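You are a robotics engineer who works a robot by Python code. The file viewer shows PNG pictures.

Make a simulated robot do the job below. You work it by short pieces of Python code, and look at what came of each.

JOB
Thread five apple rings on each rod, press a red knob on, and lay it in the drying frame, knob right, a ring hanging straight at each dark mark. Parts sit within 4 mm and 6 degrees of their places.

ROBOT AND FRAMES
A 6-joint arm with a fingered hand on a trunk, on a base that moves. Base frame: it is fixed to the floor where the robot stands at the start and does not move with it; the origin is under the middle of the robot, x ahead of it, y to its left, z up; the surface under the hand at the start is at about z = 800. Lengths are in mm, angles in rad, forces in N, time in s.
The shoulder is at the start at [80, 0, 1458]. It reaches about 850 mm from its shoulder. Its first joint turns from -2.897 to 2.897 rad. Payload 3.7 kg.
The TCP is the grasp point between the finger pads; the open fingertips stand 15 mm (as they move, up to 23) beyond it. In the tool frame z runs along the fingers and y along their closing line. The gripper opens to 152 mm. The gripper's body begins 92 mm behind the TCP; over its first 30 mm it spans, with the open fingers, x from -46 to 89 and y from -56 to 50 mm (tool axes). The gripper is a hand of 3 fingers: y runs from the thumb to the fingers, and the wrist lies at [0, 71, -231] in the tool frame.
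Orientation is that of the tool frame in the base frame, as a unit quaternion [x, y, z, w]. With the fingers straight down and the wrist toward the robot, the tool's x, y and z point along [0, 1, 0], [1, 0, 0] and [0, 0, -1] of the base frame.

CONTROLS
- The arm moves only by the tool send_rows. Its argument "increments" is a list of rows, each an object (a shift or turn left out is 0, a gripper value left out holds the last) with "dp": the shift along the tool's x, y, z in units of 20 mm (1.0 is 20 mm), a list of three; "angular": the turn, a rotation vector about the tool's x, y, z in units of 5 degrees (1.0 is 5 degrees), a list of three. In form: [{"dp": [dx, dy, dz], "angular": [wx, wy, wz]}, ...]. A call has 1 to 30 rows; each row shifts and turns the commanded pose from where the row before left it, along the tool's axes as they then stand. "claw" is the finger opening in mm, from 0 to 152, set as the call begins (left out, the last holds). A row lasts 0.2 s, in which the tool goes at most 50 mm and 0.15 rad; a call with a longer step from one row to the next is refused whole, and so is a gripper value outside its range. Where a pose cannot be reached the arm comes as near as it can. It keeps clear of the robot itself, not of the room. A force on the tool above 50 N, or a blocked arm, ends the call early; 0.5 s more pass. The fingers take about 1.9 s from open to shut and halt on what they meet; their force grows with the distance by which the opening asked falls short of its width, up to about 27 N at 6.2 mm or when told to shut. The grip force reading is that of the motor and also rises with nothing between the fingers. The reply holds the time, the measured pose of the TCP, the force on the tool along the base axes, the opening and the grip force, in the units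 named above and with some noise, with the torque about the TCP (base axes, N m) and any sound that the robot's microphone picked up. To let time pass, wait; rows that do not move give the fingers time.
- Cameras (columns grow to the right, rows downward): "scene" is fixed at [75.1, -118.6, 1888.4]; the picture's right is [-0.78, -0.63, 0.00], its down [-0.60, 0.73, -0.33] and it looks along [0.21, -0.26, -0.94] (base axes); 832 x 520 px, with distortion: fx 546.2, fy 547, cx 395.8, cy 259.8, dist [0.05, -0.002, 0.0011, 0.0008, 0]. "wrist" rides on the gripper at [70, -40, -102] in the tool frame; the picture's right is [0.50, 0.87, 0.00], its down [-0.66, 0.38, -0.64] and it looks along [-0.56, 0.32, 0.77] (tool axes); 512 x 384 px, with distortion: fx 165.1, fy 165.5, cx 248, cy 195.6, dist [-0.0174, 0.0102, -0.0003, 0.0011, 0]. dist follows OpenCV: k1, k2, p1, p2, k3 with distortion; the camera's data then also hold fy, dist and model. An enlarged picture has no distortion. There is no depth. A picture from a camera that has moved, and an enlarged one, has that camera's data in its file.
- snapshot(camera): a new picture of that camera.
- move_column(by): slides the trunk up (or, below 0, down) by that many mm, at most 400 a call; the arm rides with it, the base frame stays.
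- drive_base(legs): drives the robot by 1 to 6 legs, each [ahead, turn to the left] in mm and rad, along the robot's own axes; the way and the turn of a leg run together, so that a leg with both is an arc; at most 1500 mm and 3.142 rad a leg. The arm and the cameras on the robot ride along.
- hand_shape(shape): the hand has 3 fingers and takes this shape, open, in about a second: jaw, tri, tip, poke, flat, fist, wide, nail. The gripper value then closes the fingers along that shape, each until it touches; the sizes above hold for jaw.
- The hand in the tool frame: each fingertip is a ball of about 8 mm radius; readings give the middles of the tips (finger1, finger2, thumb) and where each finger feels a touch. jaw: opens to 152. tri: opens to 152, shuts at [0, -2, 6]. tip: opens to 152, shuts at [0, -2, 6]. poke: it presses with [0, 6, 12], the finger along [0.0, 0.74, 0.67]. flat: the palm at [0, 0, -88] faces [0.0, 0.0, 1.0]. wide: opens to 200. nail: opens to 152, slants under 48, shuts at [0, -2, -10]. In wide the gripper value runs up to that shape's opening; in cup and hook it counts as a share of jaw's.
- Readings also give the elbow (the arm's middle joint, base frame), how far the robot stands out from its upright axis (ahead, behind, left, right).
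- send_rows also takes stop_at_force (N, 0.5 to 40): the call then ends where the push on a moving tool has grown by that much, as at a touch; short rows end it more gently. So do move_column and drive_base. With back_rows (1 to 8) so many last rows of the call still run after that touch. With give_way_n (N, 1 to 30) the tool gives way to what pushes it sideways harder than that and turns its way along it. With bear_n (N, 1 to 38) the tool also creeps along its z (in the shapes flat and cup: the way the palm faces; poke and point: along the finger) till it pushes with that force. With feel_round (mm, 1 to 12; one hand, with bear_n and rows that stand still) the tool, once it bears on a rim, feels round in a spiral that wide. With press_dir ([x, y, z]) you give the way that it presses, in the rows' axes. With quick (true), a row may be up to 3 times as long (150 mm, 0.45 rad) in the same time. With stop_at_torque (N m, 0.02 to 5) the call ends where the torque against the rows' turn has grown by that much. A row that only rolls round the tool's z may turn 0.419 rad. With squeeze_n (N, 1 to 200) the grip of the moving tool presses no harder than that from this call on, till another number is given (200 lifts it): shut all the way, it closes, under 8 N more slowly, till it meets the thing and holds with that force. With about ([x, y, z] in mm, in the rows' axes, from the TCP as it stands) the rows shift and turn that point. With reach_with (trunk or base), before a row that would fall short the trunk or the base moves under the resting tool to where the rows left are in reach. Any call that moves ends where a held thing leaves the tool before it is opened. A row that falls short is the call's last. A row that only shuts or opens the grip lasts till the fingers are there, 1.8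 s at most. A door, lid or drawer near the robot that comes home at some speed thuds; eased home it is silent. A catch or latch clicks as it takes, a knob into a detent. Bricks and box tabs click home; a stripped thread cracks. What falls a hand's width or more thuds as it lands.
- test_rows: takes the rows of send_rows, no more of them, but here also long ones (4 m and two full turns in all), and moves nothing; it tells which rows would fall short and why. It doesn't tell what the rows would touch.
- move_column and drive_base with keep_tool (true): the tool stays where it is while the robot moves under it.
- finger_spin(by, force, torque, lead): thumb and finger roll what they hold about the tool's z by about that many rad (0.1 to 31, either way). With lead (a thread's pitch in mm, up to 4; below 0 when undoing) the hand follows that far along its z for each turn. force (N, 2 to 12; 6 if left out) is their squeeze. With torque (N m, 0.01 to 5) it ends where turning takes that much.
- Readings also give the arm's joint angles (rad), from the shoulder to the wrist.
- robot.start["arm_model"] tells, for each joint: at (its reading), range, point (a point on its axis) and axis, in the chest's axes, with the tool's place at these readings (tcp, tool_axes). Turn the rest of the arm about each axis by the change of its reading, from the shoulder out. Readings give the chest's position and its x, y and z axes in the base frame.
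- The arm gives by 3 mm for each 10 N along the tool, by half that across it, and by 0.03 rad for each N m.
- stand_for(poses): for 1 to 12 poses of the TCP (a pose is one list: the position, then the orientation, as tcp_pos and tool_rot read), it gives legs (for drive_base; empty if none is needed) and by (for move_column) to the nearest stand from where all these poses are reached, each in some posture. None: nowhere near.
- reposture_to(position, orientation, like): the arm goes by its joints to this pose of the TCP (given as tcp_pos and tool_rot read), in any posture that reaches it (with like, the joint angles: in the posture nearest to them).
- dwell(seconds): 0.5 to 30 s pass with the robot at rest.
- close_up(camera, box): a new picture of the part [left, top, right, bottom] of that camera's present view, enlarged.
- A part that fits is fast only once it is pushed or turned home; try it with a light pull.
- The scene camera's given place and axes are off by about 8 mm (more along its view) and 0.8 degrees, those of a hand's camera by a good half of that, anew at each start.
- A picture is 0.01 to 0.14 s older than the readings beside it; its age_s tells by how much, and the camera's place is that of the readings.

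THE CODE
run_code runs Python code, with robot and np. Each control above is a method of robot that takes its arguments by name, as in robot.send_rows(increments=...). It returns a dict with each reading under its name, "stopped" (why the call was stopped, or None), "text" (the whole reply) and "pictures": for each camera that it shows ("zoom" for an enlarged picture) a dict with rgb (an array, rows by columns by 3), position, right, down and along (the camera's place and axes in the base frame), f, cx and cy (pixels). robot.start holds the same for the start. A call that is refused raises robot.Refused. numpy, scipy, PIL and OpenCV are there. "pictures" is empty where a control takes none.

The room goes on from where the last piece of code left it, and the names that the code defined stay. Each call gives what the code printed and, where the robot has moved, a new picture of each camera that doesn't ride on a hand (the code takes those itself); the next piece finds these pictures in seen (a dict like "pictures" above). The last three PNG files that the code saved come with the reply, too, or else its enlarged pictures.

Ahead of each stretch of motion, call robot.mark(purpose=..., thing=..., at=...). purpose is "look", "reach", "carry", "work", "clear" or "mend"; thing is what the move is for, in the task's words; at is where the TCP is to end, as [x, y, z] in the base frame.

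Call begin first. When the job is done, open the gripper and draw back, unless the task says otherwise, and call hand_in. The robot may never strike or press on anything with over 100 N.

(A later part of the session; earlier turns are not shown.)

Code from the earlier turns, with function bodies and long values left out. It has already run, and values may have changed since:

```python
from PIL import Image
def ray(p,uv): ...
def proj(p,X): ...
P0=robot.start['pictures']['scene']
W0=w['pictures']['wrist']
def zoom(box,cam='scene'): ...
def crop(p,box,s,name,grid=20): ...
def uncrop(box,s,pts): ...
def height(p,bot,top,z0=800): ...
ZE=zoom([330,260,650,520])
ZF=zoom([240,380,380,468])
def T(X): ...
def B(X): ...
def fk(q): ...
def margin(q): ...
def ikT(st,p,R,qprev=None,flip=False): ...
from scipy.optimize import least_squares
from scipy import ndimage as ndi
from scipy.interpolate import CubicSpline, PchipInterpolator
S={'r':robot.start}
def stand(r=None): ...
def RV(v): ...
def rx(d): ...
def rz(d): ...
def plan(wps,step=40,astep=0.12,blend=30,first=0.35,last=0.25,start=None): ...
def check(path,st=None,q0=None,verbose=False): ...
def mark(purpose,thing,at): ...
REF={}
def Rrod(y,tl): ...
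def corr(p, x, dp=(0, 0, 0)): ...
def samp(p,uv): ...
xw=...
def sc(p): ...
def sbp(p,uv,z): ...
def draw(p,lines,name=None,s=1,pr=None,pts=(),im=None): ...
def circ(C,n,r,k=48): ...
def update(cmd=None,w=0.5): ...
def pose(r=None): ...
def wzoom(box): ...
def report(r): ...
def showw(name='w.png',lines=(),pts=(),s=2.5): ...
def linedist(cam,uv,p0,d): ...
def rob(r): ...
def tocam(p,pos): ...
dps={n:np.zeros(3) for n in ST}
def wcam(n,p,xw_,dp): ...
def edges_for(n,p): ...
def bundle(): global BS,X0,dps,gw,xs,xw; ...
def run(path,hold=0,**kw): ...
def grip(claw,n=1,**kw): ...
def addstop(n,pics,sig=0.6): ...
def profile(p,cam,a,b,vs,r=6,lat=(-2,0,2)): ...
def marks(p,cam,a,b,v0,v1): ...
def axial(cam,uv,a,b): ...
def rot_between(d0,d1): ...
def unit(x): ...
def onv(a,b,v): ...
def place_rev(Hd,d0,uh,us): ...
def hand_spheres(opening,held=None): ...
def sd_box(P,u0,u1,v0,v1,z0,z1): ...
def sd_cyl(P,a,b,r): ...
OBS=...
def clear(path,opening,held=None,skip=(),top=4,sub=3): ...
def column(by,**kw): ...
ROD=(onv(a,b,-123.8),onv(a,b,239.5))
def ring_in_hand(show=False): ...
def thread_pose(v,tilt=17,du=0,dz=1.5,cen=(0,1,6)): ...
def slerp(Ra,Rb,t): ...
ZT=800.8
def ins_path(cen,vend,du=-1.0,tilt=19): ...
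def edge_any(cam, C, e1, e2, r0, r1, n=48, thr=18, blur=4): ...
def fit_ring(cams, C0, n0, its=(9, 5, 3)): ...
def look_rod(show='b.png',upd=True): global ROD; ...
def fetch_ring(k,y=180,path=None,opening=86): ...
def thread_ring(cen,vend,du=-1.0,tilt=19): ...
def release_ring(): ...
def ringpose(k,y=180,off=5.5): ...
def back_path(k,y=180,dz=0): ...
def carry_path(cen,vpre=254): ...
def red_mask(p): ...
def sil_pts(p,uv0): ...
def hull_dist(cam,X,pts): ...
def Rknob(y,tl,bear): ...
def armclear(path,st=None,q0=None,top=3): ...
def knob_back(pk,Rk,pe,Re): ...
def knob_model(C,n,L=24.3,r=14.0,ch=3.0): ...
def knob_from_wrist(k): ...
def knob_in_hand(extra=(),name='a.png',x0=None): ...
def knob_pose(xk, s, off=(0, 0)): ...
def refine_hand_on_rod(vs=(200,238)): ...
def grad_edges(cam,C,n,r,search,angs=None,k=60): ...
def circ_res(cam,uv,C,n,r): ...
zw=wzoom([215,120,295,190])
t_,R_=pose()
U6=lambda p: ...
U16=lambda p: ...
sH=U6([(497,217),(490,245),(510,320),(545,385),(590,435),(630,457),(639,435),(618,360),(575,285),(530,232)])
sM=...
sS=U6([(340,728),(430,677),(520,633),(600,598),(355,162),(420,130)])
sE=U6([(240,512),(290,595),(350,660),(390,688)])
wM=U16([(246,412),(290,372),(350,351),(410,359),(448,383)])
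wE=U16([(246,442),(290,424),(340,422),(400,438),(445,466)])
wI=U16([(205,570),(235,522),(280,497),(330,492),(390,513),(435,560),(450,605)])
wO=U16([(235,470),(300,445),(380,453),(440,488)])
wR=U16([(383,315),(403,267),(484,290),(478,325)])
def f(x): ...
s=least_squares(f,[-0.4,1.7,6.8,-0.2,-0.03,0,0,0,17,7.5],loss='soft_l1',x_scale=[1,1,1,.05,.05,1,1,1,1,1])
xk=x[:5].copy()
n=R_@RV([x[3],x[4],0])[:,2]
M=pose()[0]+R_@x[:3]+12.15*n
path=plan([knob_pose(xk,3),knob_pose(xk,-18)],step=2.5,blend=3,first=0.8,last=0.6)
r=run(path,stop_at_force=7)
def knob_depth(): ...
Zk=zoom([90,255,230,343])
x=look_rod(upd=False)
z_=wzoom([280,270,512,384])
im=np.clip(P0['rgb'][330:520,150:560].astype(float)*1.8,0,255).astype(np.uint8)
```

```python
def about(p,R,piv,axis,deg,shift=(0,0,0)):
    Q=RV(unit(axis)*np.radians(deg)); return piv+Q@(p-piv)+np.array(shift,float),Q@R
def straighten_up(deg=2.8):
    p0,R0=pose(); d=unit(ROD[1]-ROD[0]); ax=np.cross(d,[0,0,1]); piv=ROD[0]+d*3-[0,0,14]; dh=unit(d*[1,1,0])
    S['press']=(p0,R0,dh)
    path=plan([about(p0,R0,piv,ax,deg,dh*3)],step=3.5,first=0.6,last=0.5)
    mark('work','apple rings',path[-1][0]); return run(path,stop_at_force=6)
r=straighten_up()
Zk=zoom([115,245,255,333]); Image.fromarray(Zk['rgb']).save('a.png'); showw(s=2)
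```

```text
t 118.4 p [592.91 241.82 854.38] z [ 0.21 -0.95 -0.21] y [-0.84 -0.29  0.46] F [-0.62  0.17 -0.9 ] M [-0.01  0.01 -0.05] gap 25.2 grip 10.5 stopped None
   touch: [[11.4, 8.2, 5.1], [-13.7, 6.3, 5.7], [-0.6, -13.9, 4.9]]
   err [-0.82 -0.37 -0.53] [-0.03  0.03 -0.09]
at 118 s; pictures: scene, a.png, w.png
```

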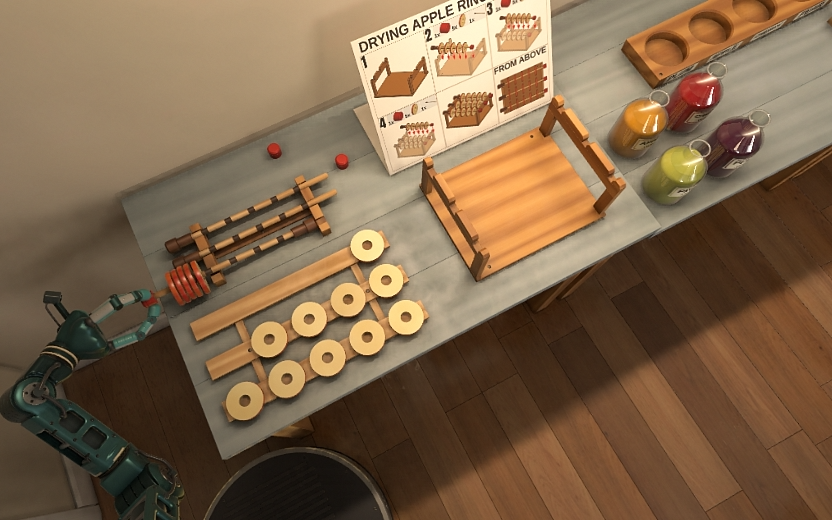

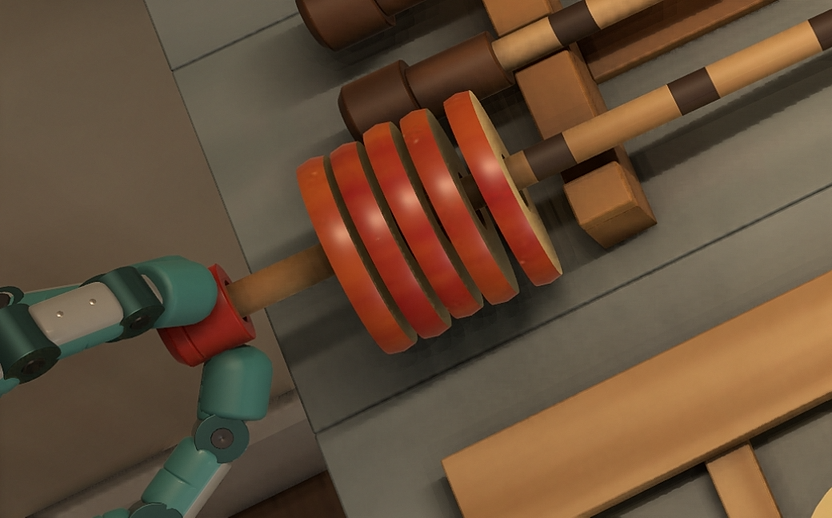

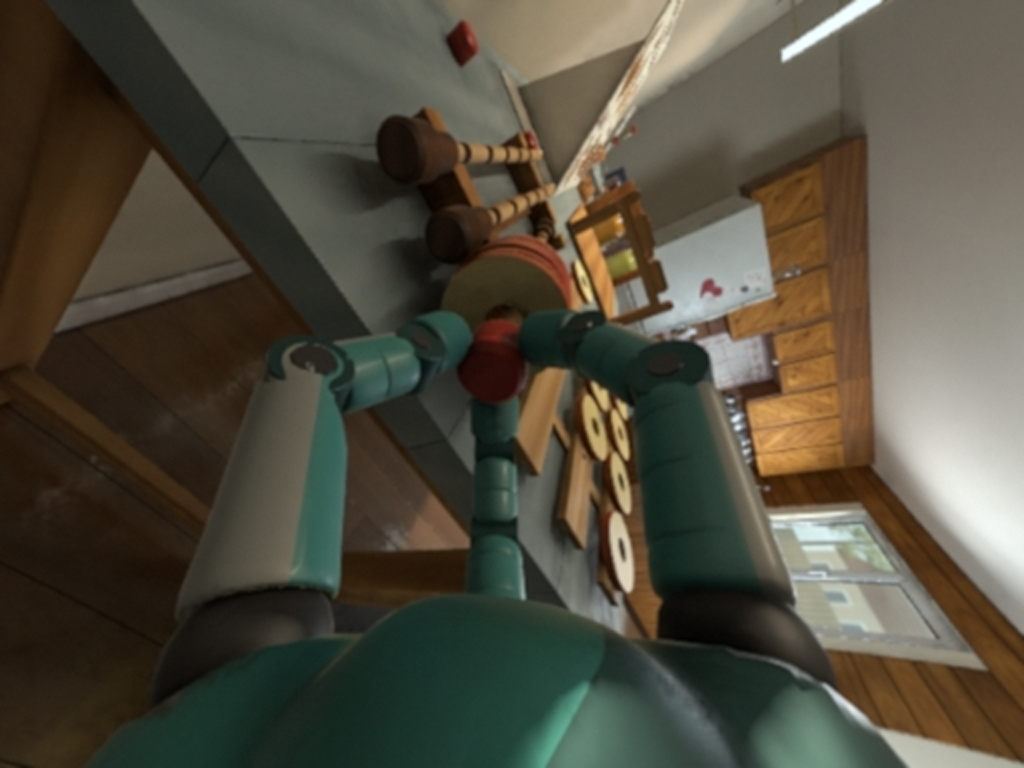

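```python
def rim_profile(p,cam,a,b,v0,v1,ang=0,r=35):
    # red stretches along the line on the rims that faces the camera (turned by ang about the axis)
    a=np.array(a,float);b=np.array(b,float); d=unit(b-a); o=T(cam['position']); vs=np.arange(v0,v1,0.1); C=a+np.outer((vs-a[1])/d[1],d)
    w=unit((o-a)-((o-a)@d)*d); w=RV(d*np.radians(ang))@w; X=B(C+w*r); uv=proj(cam,X); c=samp(p,uv)+1; H,W_=p['rgb'].shape[:2]
    ok=(uv>0).all(1)&(uv[:,0]<W_-1)&(uv[:,1]<H-1)&((X-cam['position'])@cam['along']>15)
    red=ok&(c[:,1]/c[:,0]<0.58)&(c[:,0]>75); red=ndi.binary_closing(red,np.ones(8)); lab,n=ndi.label(red); out=[]
    for i in range(1,n+1):
        v=vs[lab==i]
        if v[-1]-v[0]>5: out.append((round(float(v[0]+v[-1])/2,1),round(float(v[-1]-v[0]),1)))
    return out
r=robot.dwell(seconds=2); S['r']=r; report(r)
up=(ROD[0]+[0,3,0],ROD[1]+[0,2,17.5])
for an in (-40,0,40): print(an,rim_profile(Zk,sc(Zk),up[0]-[0,0,5],up[1]-[0,0,5],110,215,an))
```

```text
t 120.4 p [592.91 241.82 854.38] z [ 0.21 -0.95 -0.21] y [-0.84 -0.29  0.46] F [ 0.18  0.08 -0.7 ] M [-0.04 -0.03 -0.04] gap 25.2 grip 9.9 stopped None
   mean force: [0.05, 0.21, -1.08] | touch: [[11.2, 8.1, 5.9], [-12.9, 6.4, 6.3], [0.1, -14.3, 5.0]]
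-40 [(132.4, 8.9), (147.6, 9.1), (159.6, 9.1), (171.8, 9.1), (183.8, 9.1)]
0 [(132.2, 8.9), (147.3, 9.1), (159.4, 9.3), (171.6, 9.0), (183.4, 9.2)]
40 [(132.0, 9.0), (147.0, 9.2), (159.2, 9.3), (171.1, 9.3), (182.6, 9.1)]
at 120 s; pictures: scene
```

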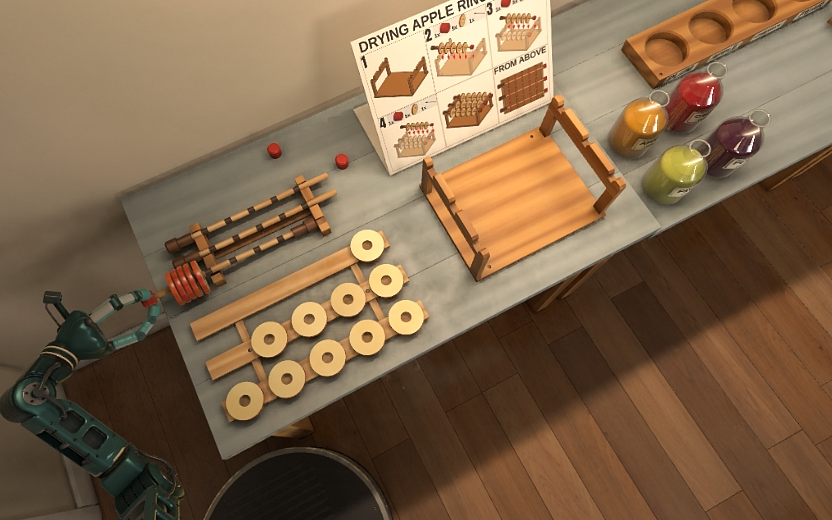

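```python
def straighten_down(pull):
    p0,R0,dh=S['press']
    path=plan([(p0+dh*3+[0,0,0.6],R0),(p0+dh*(3+pull)+[0,0,1.2],R0)],step=3.5,blend=3,first=0.6,last=0.5)
    mark('work','rod',path[-1][0]); return run(path,stop_at_force=6)
r=straighten_down(8)
Zk=zoom([115,245,255,333]); Image.fromarray(Zk['rgb']).save('a.png')
x=look_rod(upd=False)
for an in (-40,0,40): print(an,rim_profile(Zk,sc(Zk),[600,0,ZT+35],[594,200,ZT+35],110,215,an))
```

```text
t 122.7 p [592.74 251.87 837.88] z [ 0.22 -0.96 -0.17] y [-0.84 -0.27  0.48] F [-0.55 -0.24  0.3 ] M [-0.03 -0.01 -0.04] gap 25.3 grip 9.8 stopped None
   touch: [[10.7, 7.0, 6.0], [-13.4, 6.5, 6.8], [-0.5, -13.7, 4.1]]
   err [-0.28 -0.75 -0.67] [0.22 0.21 0.15]
  rod [ 609.08 -123.8   814.84] [593.86 239.5  836.91] shift [3.7  1.29] [158, 115] inl 0.96 marks [(-32.6, 13.9), (19.3, 13.9)]
-40 [(136.1, 9.0), (151.0, 9.0), (163.2, 9.2), (175.3, 9.1), (187.9, 9.0)]
0 [(136.0, 9.0), (150.9, 9.1), (163.2, 9.1), (175.3, 9.1), (188.0, 9.1)]
40 [(136.0, 9.1), (150.7, 9.2), (163.0, 9.4), (175.2, 9.3), (187.8, 9.0)]
at 123 s; pictures: scene, a.png, b.png
```

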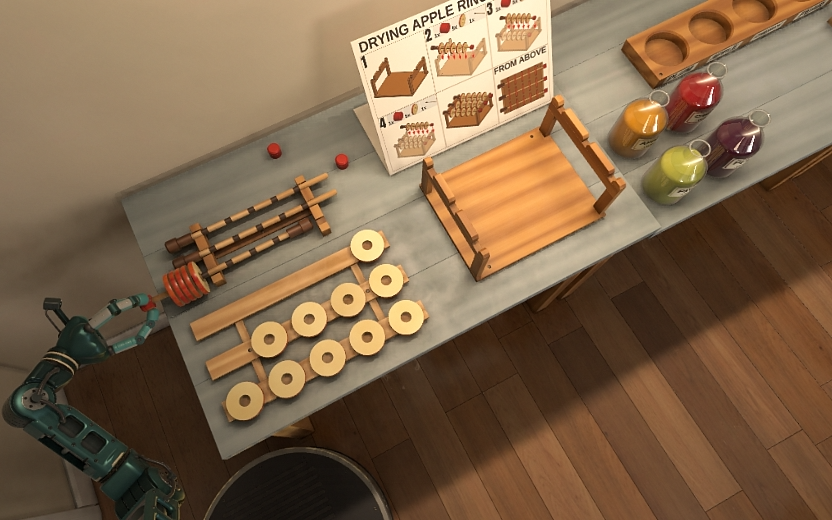

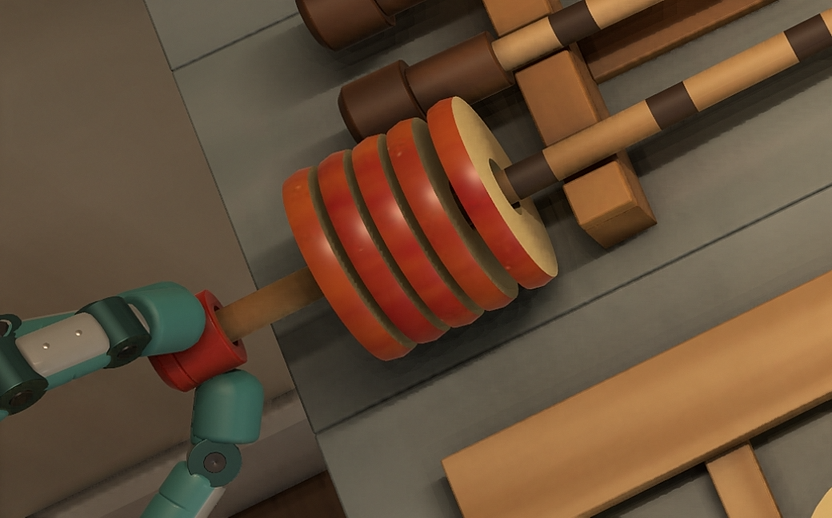

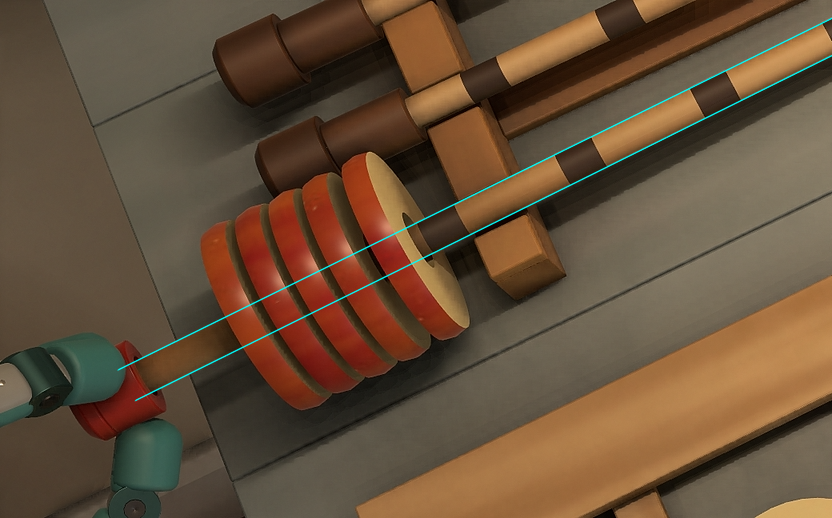

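```python
FL,FR=REF['frameL'],REF['frameR']; UL=lambda p:uncrop([150,0],2.2,p); UR=lambda p:uncrop([200,0],2.2,p)
q=UR([[632,1036],[644,1019],[591,1018],[738,843],[751,822],[164,409],[118,347],[213,127]])
print('plate',height(sc(FR),q[0],q[1],ZT)[1:],T(height(sc(FR),q[0],q[1],ZT)[0]))
for pl in (8,):
    print('right notch level',height(sc(FR),q[2],q[3],ZT+pl)[1:],'tooth',height(sc(FR),q[2],q[4],ZT+pl)[1:],height(sc(FR),q[6],q[7],ZT+pl)[1:])
q=UL([[719,1037],[772,902],[779,888],[268,292],[283,108]]); print('left',height(sc(FL),q[0],q[1],ZT+8)[1:],height(sc(FL),q[0],q[2],ZT+8)[1:])
print('plate corners',sbp(FL,UL([[722,1075],[254,296]]),ZT),sbp(FR,UR([[632,1036]]),ZT))
print('post feet',sbp(FL,UL([[719,1037],[757,1022],[310,363],[354,343]]),ZT+8),sbp(FR,UR([[591,1018],[541,950],[164,409],[118,347]]),ZT+8))
crop(FL,[440,320,540,440],8,'a.png',10); crop(FR,[440,290,580,420],7,'b.png',10)
print('leg',sbp(ZF,[[362,347],[440,303],[410,225]],0),sbp(ZE,[[505,106]],0))
```

```text
plate (np.float64(10.589454707058621), np.float64(0.5399658398167276)) [ 332.06 -676.45  800.8 ]
right notch level (np.float64(106.88105124166736), np.float64(0.138872379666349)) tooth (np.float64(117.35000310840064), np.float64(0.6937914958095633)) (np.float64(105.21601757173346), np.float64(0.2832740050847164))
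left (np.float64(103.64525604511482), np.float64(1.0955401318872497)) (np.float64(113.74300653461944), np.float64(0.8855825543490349))
plate corners [[ 333.54 -362.34  800.8 ]
 [ 582.15 -362.41  800.8 ]] [[ 332.06 -676.45  800.8 ]]
post feet [[ 340.94 -364.64  808.8 ]
 [ 339.87 -375.13  808.8 ]
 [ 554.28 -363.98  808.8 ]
 [ 553.92 -377.19  808.8 ]] [[ 340.02 -665.31  808.8 ]
 [ 363.03 -664.88  808.8 ]
 [ 553.16 -666.41  808.8 ]
 [ 576.49 -665.89  808.8 ]]
leg [[302.24 204.24   0.  ]
 [303.2  156.19   0.  ]
 [348.87 153.45   0.  ]] [[ 303.46 -693.32    0.  ]]
at 123 s; pictures: a.png, b.png
```

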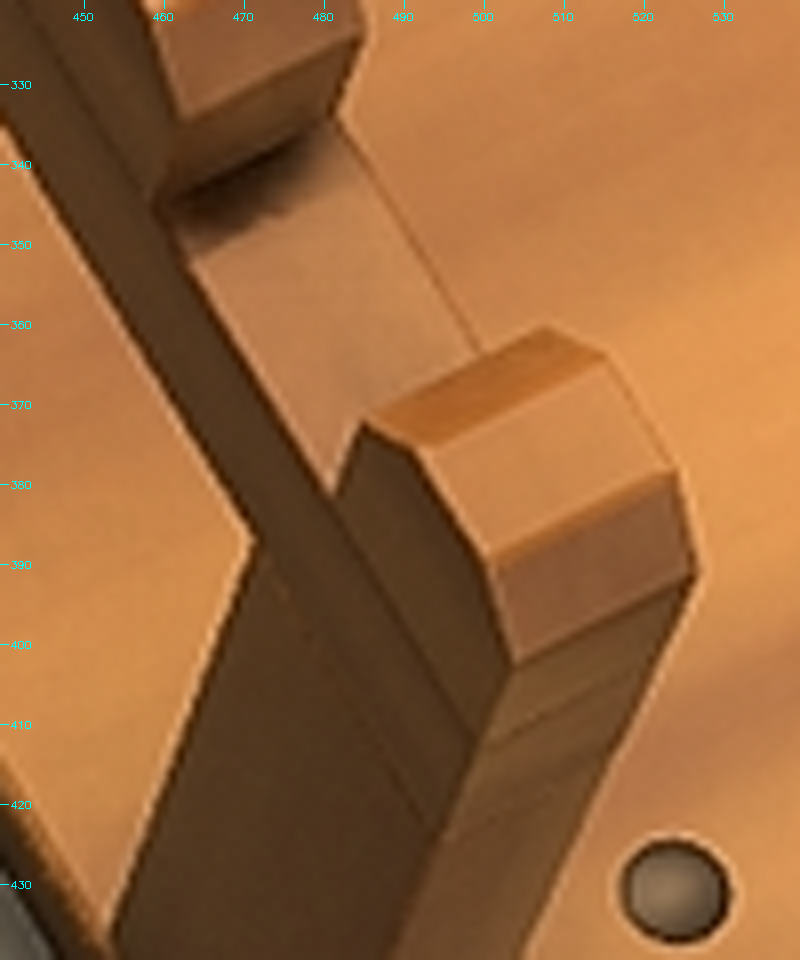

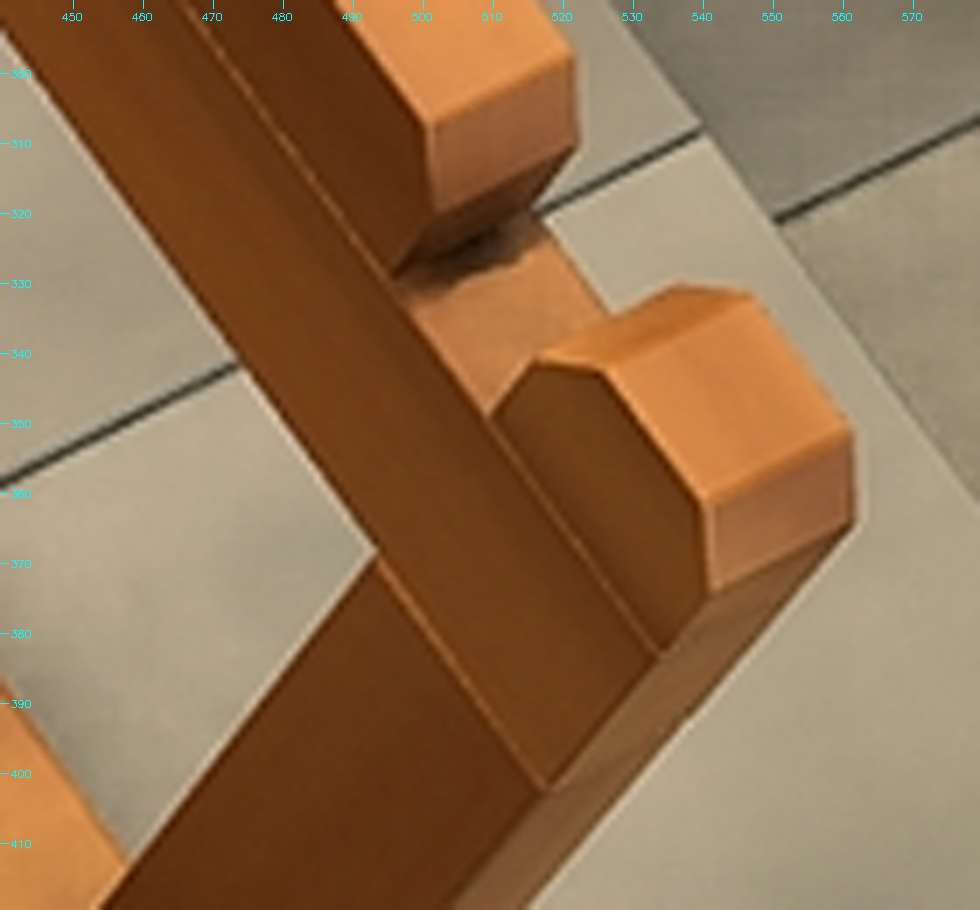

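```python
def onplane_v(cam,uv,v):
    o=T(cam['position']); d=T(ray(cam,uv)); return o+d*((v-o[1])/d[:,1])[:,None]
print('feet',sbp(FL,UL([[719,1037],[757,1022],[310,363],[354,343]]),ZT+10),sbp(FR,UR([[591,1018],[541,950],[164,409],[118,347]]),ZT+10))
qL=uncrop([440,320],8,[[155,210],[333,497],[363,422],[413,450],[513,665],[477,748],[335,118]]); qR=uncrop([440,290],7,[[392,276],[491,417],[537,362],[604,372],[706,500],[660,655],[533,212]])
print(onplane_v(sc(FL),qL[:6],-364.0)); print(onplane_v(sc(FR),qR[:6],-664.3))
print(onplane_v(sc(FL),UL([[318,163],[364,228],[497,455],[543,527]]),-363.5)); print(onplane_v(sc(FR),UR([[262,188],[291,226],[453,450],[483,492]]),-665))
def frame_lines(F):
    L=[]
    for v0,v1,hw,zn in ((F['vL'],F['vL']-14,F['hwL'],F['zn']-4.5),(F['vR'],F['vR']-14,F['hwR'],F['zn'])):
        us=[340]+[u+s*hw for u in F['u'] for s in (-1,1)]+[576]; zt=zn+16
        prof=[]
        for i in range(4):
            a_,b_=us[2*i],us[2*i+1]; prof+=[(a_,zn),(a_,zt-5),(a_+5,zt),(b_-5,zt),(b_,zt-5),(b_,zn)]
        for v in (v0,v1): L.append([[340,v,ZT+10]]+[[u,v,z] for u,z in prof]+[[576,v,ZT+10]])
    return L
FRM=dict(vL=-364,vR=-664.3,u=[372,458,544],hwL=12,hwR=7.5,zn=ZT+114)
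c0=wcam('0',W0,xw,dps['0']); im=draw(W0,frame_lines(FRM),s=5,pr=lambda p,X:proj(c0,B(X))); Image.fromarray(im[500:1400,780:1800]).save('a.png')
draw(REF['frame'],frame_lines(FRM),'b.png',1.7)
```

```text
feet [[ 340.53 -364.1   810.8 ]
 [ 339.46 -374.57  810.8 ]
 [ 553.46 -363.44  810.8 ]
 [ 553.11 -376.62  810.8 ]] [[ 339.61 -664.22  810.8 ]
 [ 362.58 -663.78  810.8 ]
 [ 552.35 -665.31  810.8 ]
 [ 575.64 -664.79  810.8 ]]
[[ 382.62 -364.    908.62]
 [ 360.21 -364.    909.02]
 [ 360.12 -364.    923.25]
 [ 355.53 -364.    929.26]
 [ 341.68 -364.    923.37]
 [ 341.71 -364.    907.16]]
[[ 376.38 -664.3   917.31]
 [ 362.76 -664.3   916.85]
 [ 362.56 -664.3   926.45]
 [ 357.78 -664.3   932.98]
 [ 344.95 -664.3   933.84]
 [ 339.86 -664.3   916.29]]
[[ 558.28 -363.5   913.44]
 [ 535.56 -363.5   917.84]
 [ 469.58 -363.5   913.4 ]
 [ 447.71 -363.5   914.7 ]]
[[ 552.92 -665.    917.41]
 [ 539.49 -665.    917.86]
 [ 464.62 -665.    917.16]
 [ 450.99 -665.    916.9 ]]
at 123 s; pictures: a.png, b.png
```

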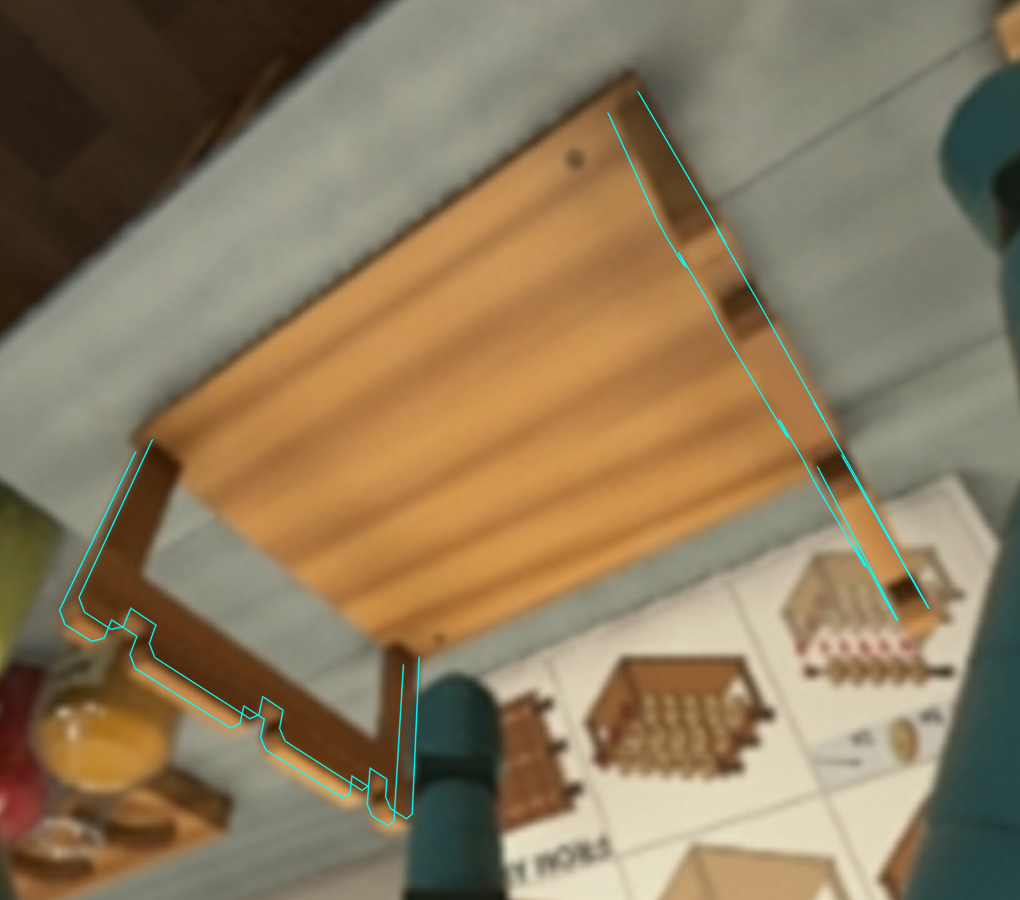

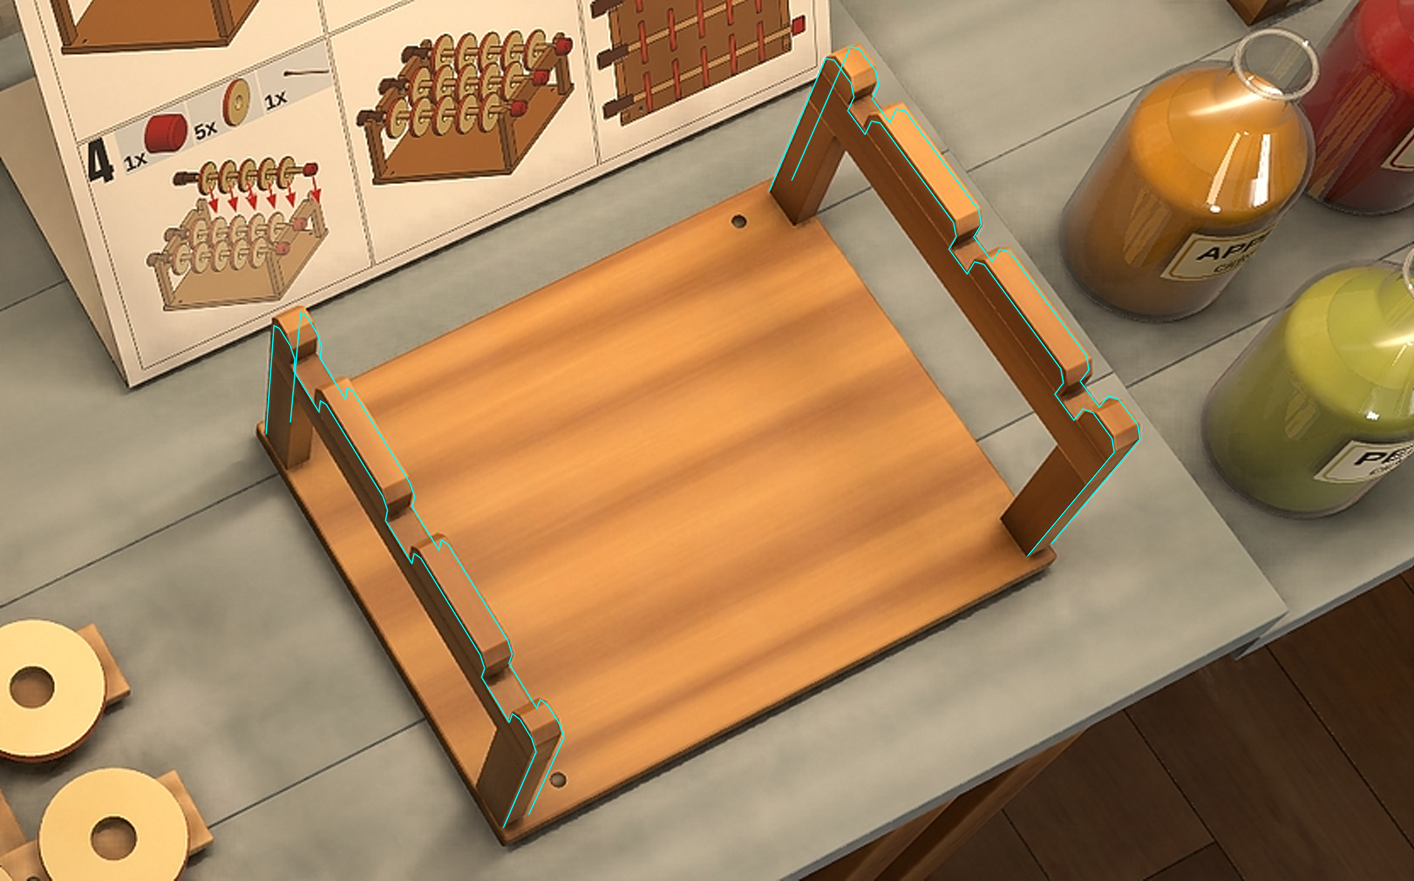

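```python
FRM=dict(vL=-364,vR=-664.3,u=[370,458,546],hwL=11.5,hwR=7,zn=917.0)
OBS['railL']=('b',340,577,-378,-364,ZT,933); OBS['railR']=('b',340,577,-678.5,-664,ZT,933)
BC=np.array([0,5,20.])
def Rspread(t=38): 
    a=np.radians(t); z=np.array([0,-np.sin(a),-np.cos(a)]); y=np.array([0,np.cos(a),-np.sin(a)]); return np.c_[np.cross(y,z),y,z]
def PP(C,R,o): return (np.array(C,float)-R@np.array(o,float),R)
PS={'pick':PP([596,162,836],Rrod(0,35),BC),'pickup':PP([596,162,900],Rrod(0,42),BC),
 'pl1':PP([370,-612,925],Rrod(180,0),BC),'pl3':PP([546,-612,925],Rrod(180,0),BC),'pl3up':PP([546,-612,975],Rrod(180,0),BC),'pl1up':PP([370,-612,985],Rrod(180,0),BC),
 's1a':PP([370,-417,930],Rspread(),[0,24,6]),'s1b':PP([370,-630,930],Rspread(),[0,24,6]),'s3a':PP([546,-417,930],Rspread(),[0,24,6]),'s3b':PP([546,-630,930],Rspread(),[0,24,6]),
 'rod2':PP([644,38,829],Rrod(0,30),[0,-5,5]),'rod3':PP([689,38,829],Rrod(0,30),[0,-5,5]),'rev':PP([598,12,823],Rrod(180,0),[0,-5,5])}
for st in [(135,-200,0,1400),(135,-200,0,1340),(135,-200,0,1460),(100,-170,0,1400),(100,-170,0,1460),(60,-170,0,1400),(135,-260,0.5,1400)]:
    o=[]
    for n,(p,R) in PS.items():
        q=ikT(st,p,R); o.append(f'{n}:'+('-' if q is None else f'{margin(q):.2f}/{q[2]:.1f}/{np.degrees(q[5]):.0f}'))
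    print(st,' '.join(o))
```

```text
(135, -200, 0, 1400) pick:0.42/1.0/51 pickup:0.25/1.3/54 pl1:0.25/1.6/115 pl3:0.58/1.2/125 pl3up:0.44/1.3/130 pl1up:0.10/1.7/122 s1a:0.39/2.2/-103 s1b:0.73/1.8/-128 s3a:0.49/1.7/-104 s3b:1.03/1.3/-107 rod2:0.31/1.1/33 rod3:0.44/0.8/29 rev:0.56/1.4/-140
(135, -200, 0, 1340) pick:0.18/1.2/52 pickup:0.04/1.5/53 pl1:0.10/1.7/122 pl3:0.42/1.3/131 pl3up:0.30/1.4/135 pl1up:-0.04/1.8/130 s1a:0.18/2.4/-117 s1b:0.53/2.0/-142 s3a:0.44/1.9/-116 s3b:0.90/1.5/-120 rod2:0.08/1.3/34 rod3:0.17/1.1/30 rev:0.46/1.6/-146
(135, -200, 0, 1460) pick:0.50/0.5/50 pickup:0.48/1.1/54 pl1:0.41/1.4/107 pl3:0.77/1.0/117 pl3up:0.61/1.2/124 pl1up:0.25/1.6/115 s1a:0.63/1.9/-91 s1b:0.96/1.6/-110 s3a:0.54/1.5/-91 s3b:1.03/1.1/-90 rod2:0.61/0.7/31 rod3:- rev:0.69/1.1/-132
(100, -170, 0, 1400) pick:0.42/1.0/45 pickup:0.25/1.3/48 pl1:0.35/1.4/114 pl3:0.74/0.8/120 pl3up:0.59/1.0/126 pl1up:0.20/1.5/121 s1a:0.48/2.1/-107 s1b:0.83/1.7/-125 s3a:0.57/1.5/-102 s3b:1.04/1.1/-100 rod2:0.35/1.0/27 rod3:0.51/0.5/24 rev:0.44/1.4/-147
(100, -170, 0, 1460) pick:0.48/0.5/44 pickup:0.48/1.1/48 pl1:0.51/1.2/107 pl3:0.35/0.4/107 pl3up:0.76/0.8/119 pl1up:0.35/1.4/114 s1a:0.71/1.9/-94 s1b:1.12/1.4/-106 s3a:0.62/1.3/-89 s3b:0.66/0.7/-78 rod2:0.42/0.5/25 rod3:- rev:0.57/1.1/-139
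(60, -170, 0, 1400) pick:0.54/0.7/42 pickup:0.32/1.2/44 pl1:0.42/1.3/117 pl3:0.48/0.5/117 pl3up:0.72/0.8/125 pl1up:0.27/1.5/123 s1a:0.58/2.0/-107 s1b:0.92/1.6/-119 s3a:0.56/1.4/-99 s3b:0.77/0.8/-91 rod2:0.51/0.6/24 rod3:- rev:0.42/1.2/-148
(135, -260, 0.5, 1400) pick:0.51/0.8/51 pickup:0.31/1.2/54 pl1:0.24/1.7/117 pl3:0.57/1.3/128 pl3up:0.43/1.4/133 pl1up:0.09/1.8/125 s1a:0.41/2.2/-102 s1b:0.70/1.9/-125 s3a:0.43/1.7/-103 s3b:0.97/1.4/-106 rod2:0.37/0.9/34 rod3:0.47/0.5/30 rev:0.60/1.3/-137
at 123 s; pictures: none, as the robot has not moved
```

```python
look_rod(show=None); ROD=(onv(*ROD,-114.7),onv(*ROD,248.6)); OBS['work']=('c',*ROD,6); OBS['bunch']=('c',[596,131,ZT+35],[595,193,ZT+35],35)
p0,R0,dh=S['press']; p0,R0=pose()
mark('clear','red knob',p0+dh*32)
grip(42)
run(plan([(p0+dh*32+[0,0,4],R0)],step=16))
up=S['r']['trunk travel left (down, up)'][1]-4
mark('reach','rod',pose()[0]+[0,0,up]); column(up)
st=stand(); Qs=rz(np.degrees(st[2])); ptr=np.array([st[0],st[1],0])+Qs@[485,320,990]; Rtr=Qs@Rrod(0,45)
p0,R0=pose()
for w in ([(ptr,Rtr)],[(np.array([590,450,1060]),slerp(R0,Rtr,0.5)),(ptr,Rtr)]):
    path=plan(w,blend=80,step=45,astep=0.14); check(path)
```

```text
rod [ 609.1  -123.8   814.84] [593.85 239.5  836.91] shift [3.72 1.27] [157, 115] inl 0.95 marks [(-32.6, 13.9), (19.3, 13.9)]
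t 123.9 p [592.76 251.78 837.74] z [ 0.22 -0.96 -0.17] y [-0.84 -0.27  0.47] F [ 0.49 -0.12 -0.7 ] M [-0.02  0.04  0.03] gap 41.8 grip 0.1 stopped None
   mean force: [-0.13, -0.07, 0.09]
   tips [[25.0, 14.6, 5.6], [-25.6, 14.4, 5.7], [0.5, -28.7, 6.2]]
t 125.2 p [591.6  283.62 842.01] z [ 0.22 -0.96 -0.17] y [-0.84 -0.27  0.47] F [ 0.12  0.49 -0.9 ] M [0.03 0.   0.  ] gap 41.9 grip 0.1 stopped None
   err [-0.03 -0.65  0.37] [ 0.09 -0.13  0.1 ]
t 130.2 p [ 592.33  283.58 1197.28] z [ 0.22 -0.96 -0.17] y [-0.84 -0.27  0.47] F [ 0.28  0.12 -0.4 ] M [ 0.01 -0.05  0.01] gap 41.9 grip 0.1 stopped None
   stand [  25.89  300.39   -0.01 1474.6 ]
rows 18 margin 0.26 at (18, [-48, 24, 79, -4, -100, 47]) elbow z 1149 min elbow bend 1.39 max dq 0.09 end q [ -48.   24.   79.   -4. -100.   47.]
rows 18 margin 0.26 at (18, [-48, 24, 79, -4, -100, 47]) elbow z 1155 min elbow bend 1.39 max dq 0.10 end q [ -48.   24.   79.   -4. -100.   47.]
at 130 s; pictures: scene, 233_zoom.png, 234_zoom.png
```

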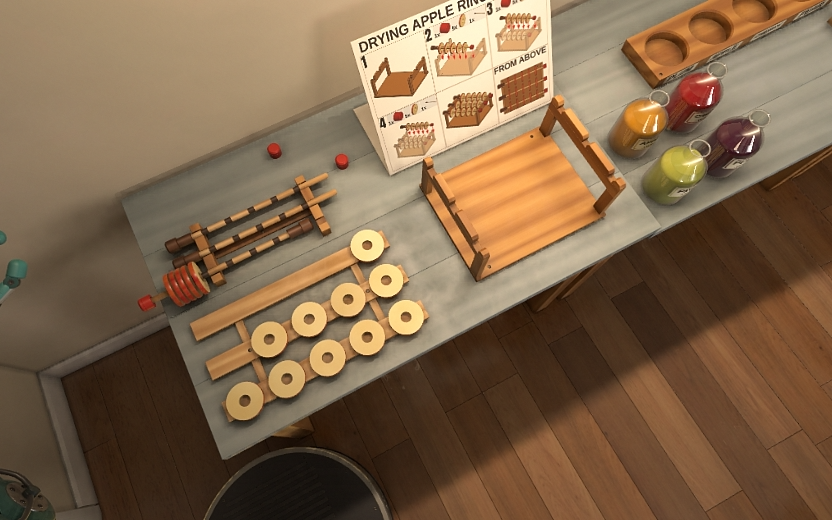

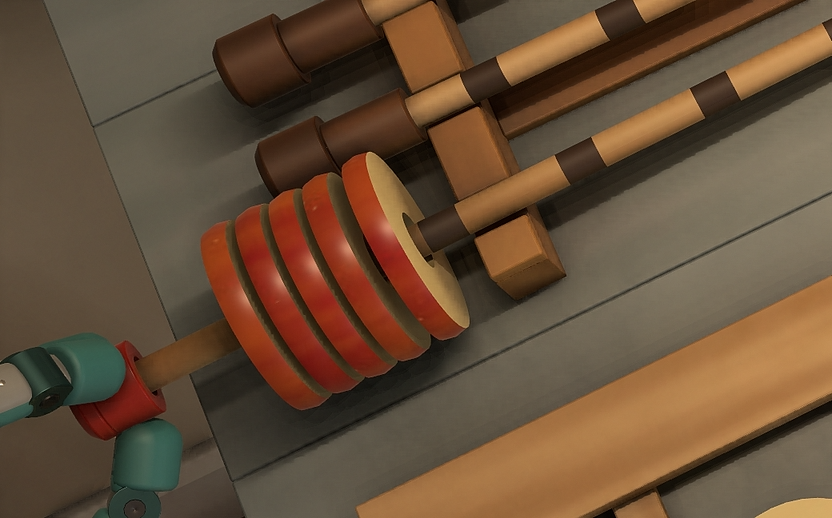

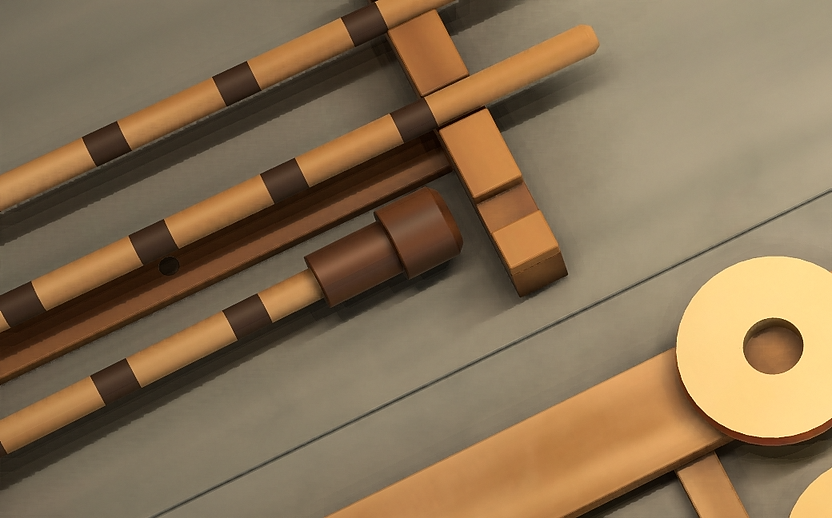

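```python
def drive(legs):
    r=robot.drive_base(legs=[[float(a),float(np.radians(b))] for a,b in legs]); S['r']=r; S['n']=1; update(); report(r); st=stand(); print('   stand',np.round(st[:2],1),np.degrees(st[2]).round(1),st[3]); return r
path=plan([(ptr,Rtr)],step=45,astep=0.14)
mark('reach','rod',ptr); run(path,claw=82)
mark('reach','rod',[611,120,990])
h=np.degrees(stand()[2])
r=drive([(-92,-90-h),(400,0),(251,90)]); showw(s=2)
```

```text
t 134.2 p [515.65 612.92 989.85] z [ 0.71 -0.02 -0.71] y [ 0.71 -0.01  0.71] F [-0.13 -0.71 -0.1 ] M [-0.03 -0.01  0.01] gap 81.5 grip 0.0 stopped None
   err [ 0.84 -1.69 -0.43] [-0.31 -0.09 -0.35]
t 144.0 p [632.42  80.57 989.98] z [ 0.71 -0.05 -0.71] y [ 0.7  -0.04  0.71] F [-0.3  0.2  1.1] M [-0.01 -0.02  0.05] gap 81.5 grip 0.0 stopped None
   cut short: leg 3
   stand [ 130.9 -210.6] -3.0 1475.0999999999997
at 144 s; pictures: scene, w.png
```

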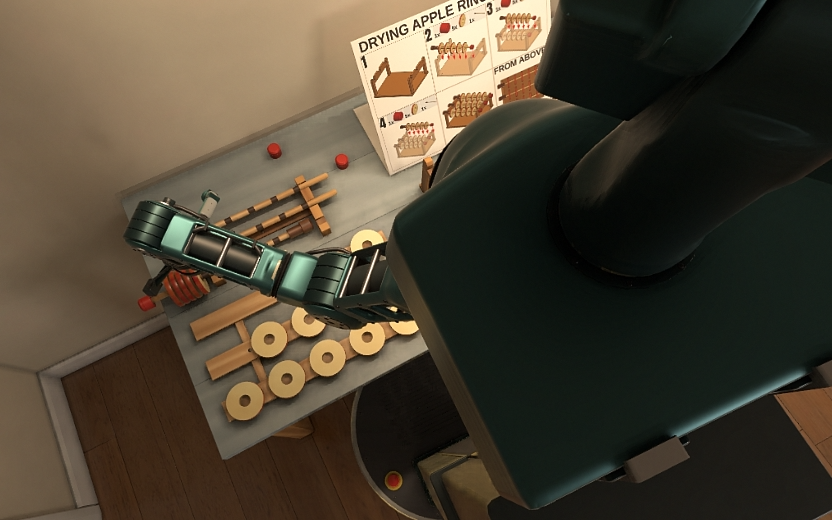

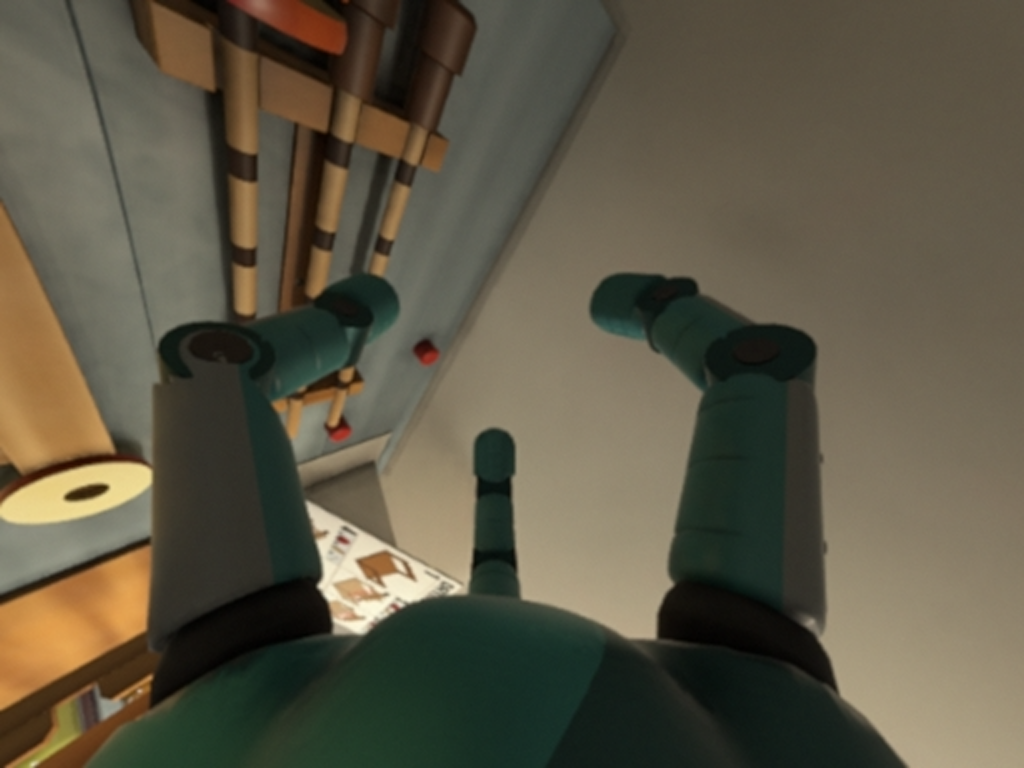

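```python
print(r['text'])
z_=zoom([330,330,620,520]); Image.fromarray(np.clip(z_['rgb']*2.0,0,255).astype(np.uint8)).save('a.png')
print(sbp(P0,[[395,215],[530,505],[832,378]],1620))
```

```text
clock: 144.0
tcp_pos: [613.0, -175.8, 989.6]
tool_rot: [0.786, 0.485, 0.199, 0.328]
ft_force: [-0.2, 0.3, 1.1]
wrist_torque: [-0.02, -0.01, 0.05]
finger_gap: 81.5
grasp_force: 0.0
shape: jaw
fingertips: [[41.9, 25.1, 6.4], [-43.3, 24.8, 6.2], [0.1, -49.0, 5.9]]
joint angles: [-0.829, 0.419, 0.0, 1.381, -0.07, -1.744, 0.822]
elbow: [266.4, -217.8, 1179.0]
trunk travel left (down, up): [-836.0, 4.0]
robot x, y, heading: [41.6, -241.8, -0.461]
stands out: [522.0, 268.0, 415.0, 304.0]
chest position: [37.0, -245.2, 1475.1]
chest axes: [[0.8965, -0.4431, -0.0001], [0.4431, 0.8965, -0.0003], [0.0002, 0.0003, 1.0]]
cut short: leg 3
[[ 222.53 -124.81 1620.  ]
 [  70.83 -112.51 1620.  ]
 [  53.98 -265.24 1620.  ]]
at 144 s; pictures: a.png
```

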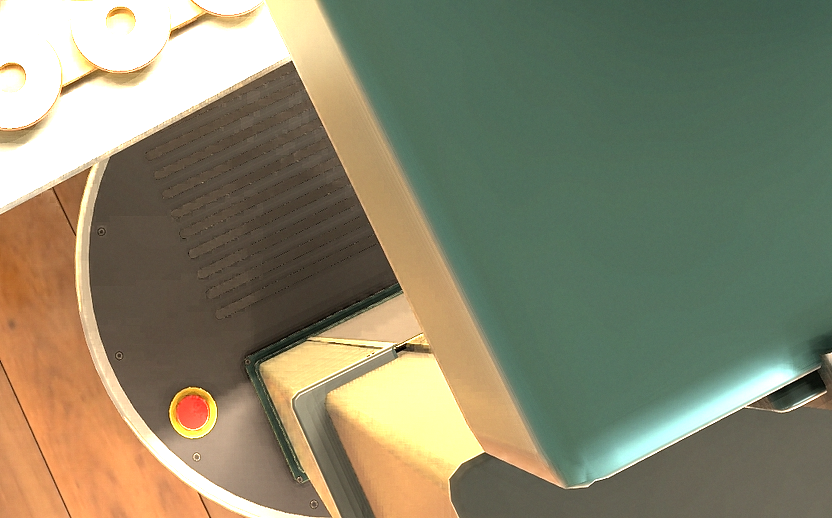

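```python
OBS['col']=('b',-60,150,-320,-100,300,1400)
CB=np.array([596.6,162,ZT+35]); BC=np.array([0,6.5,23.])
d=unit(ROD[1]-ROD[0]); yawb=np.degrees(np.arctan2(-d[0],d[1])); print(yawb)
Rb=Rrod(yawb,29); pb=CB-Rb@BC; DZ=60
st=(*stand()[:3],stand()[3]-DZ)
pre=pb-Rb[:,2]*42
path=plan([(pre+[0,0,DZ],Rb)],step=35); check(path)
pth=plan([(pb,Rb)],start=(pre,Rb),step=10); check(pth,st,ikT(st,pre,Rb)); clear(pth,88,top=5)
def turnB(p0,p1,y0,tls,us,vs,zs,pitch,n=20):
    w=[]
    for t in np.linspace(0,1,n+1):
        I=lambda a:float(PchipInterpolator(np.linspace(0,1,len(a)),a)(t))
        y=y0+(-180-y0)*I([0,0.3,0.62,0.88,1]); R=rz(y)@rx(I(pitch))@Rrod(0,I(tls))
        C=np.array([I([p0[0]]+us+[p1[0]]),I([p0[1]]+vs+[p1[1]]),I([p0[2]]+zs+[p1[2]])]); w.append((C-R@BC,R))
    return w
def rodclear(path,st,q0,droop=0):
    q=q0; best=(1e9,);low=(1e9,)
    for i,(p,R) in enumerate(path):
        q=ikT(st,p,R,q); J=fk(q)[2]@rz(np.degrees(st[2])).T+[st[0],st[1],st[3]]
        C=p+R@BC; dd=R[:,0].copy(); dd=unit(dd+[0,0,np.tan(np.radians(droop))])
        P=C+np.outer(np.linspace(-277,95,25),dd)
        m=min(sd_cyl(P,J[1],J[2],75).min(),sd_cyl(P,J[2],J[4],65).min())-14
        if m<best[0]: best=(round(m),i)
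        for n,o in OBS.items():
            if n in('work','bunch') or i<3: continue
            dmin=min(((sd_box(P,*o[1:]) if o[0]=='b' else sd_cyl(P,*o[1:]))-14).min(),((sd_box(C[None],*o[1:]) if o[0]=='b' else sd_cyl(C[None],*o[1:]))-42).min())
            if dmin<low[0]: low=(round(dmin),i,n)
    print('  rod to arm',best,'to room',low)
w_=turnB(CB+[-3,0,75],[372,-612,1000],yawb,[42,42,25,5,-5],[570,550,460],[40,-200,-470],[945,990,1010],[-5,-8,-8,-8,-8])
path=plan([(pb+[0,0,25],Rb)]+w_,start=(pb,Rb),blend=25,step=38,astep=0.11,first=0.15); q0=ikT(st,pb,Rb); check(path,st,q0); rodclear(path,st,q0,11); clear(path[2:],50)
```

```text
2.4033447459187323
rows 6 margin 0.24 at (3, [-51, 28, 71, 3, -101, 49]) elbow z 1177 min elbow bend 1.05 max dq 0.09 end q [ -54.   33.   60.    8. -100.   50.]
rows 7 margin 0.28 at (1, [-54, 33, 59, 8, -99, 50]) elbow z 1147 min elbow bend 0.72 max dq 0.07 end q [-53.  39.  41.   8. -87.  46.]
  clear [('bunch', (4.3, 6, 6)), ('slat2', (6.3, 6, 12)), ('work', (11.0, 6, 0)), ('table', (12.0, 6, 12)), ('barL', (20.9, 6, 6))]
rows 38 margin -0.20 at (27, [15, 20, 113, 31, -126, 135]) elbow z 1106 min elbow bend 0.72 max dq 0.14 end q [  77.   29.   93.   50. -111.  127.]
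  rod to arm (60, 28) to room (3, 3, 'barR')
  clear [('card', (-24.4, 25, 21)), ('bunch', (-0.5, 0, 0)), ('work', (30.3, 0, 0)), ('slat2', (38.9, 0, 13))]
at 144 s; pictures: none, as the robot has not moved
```

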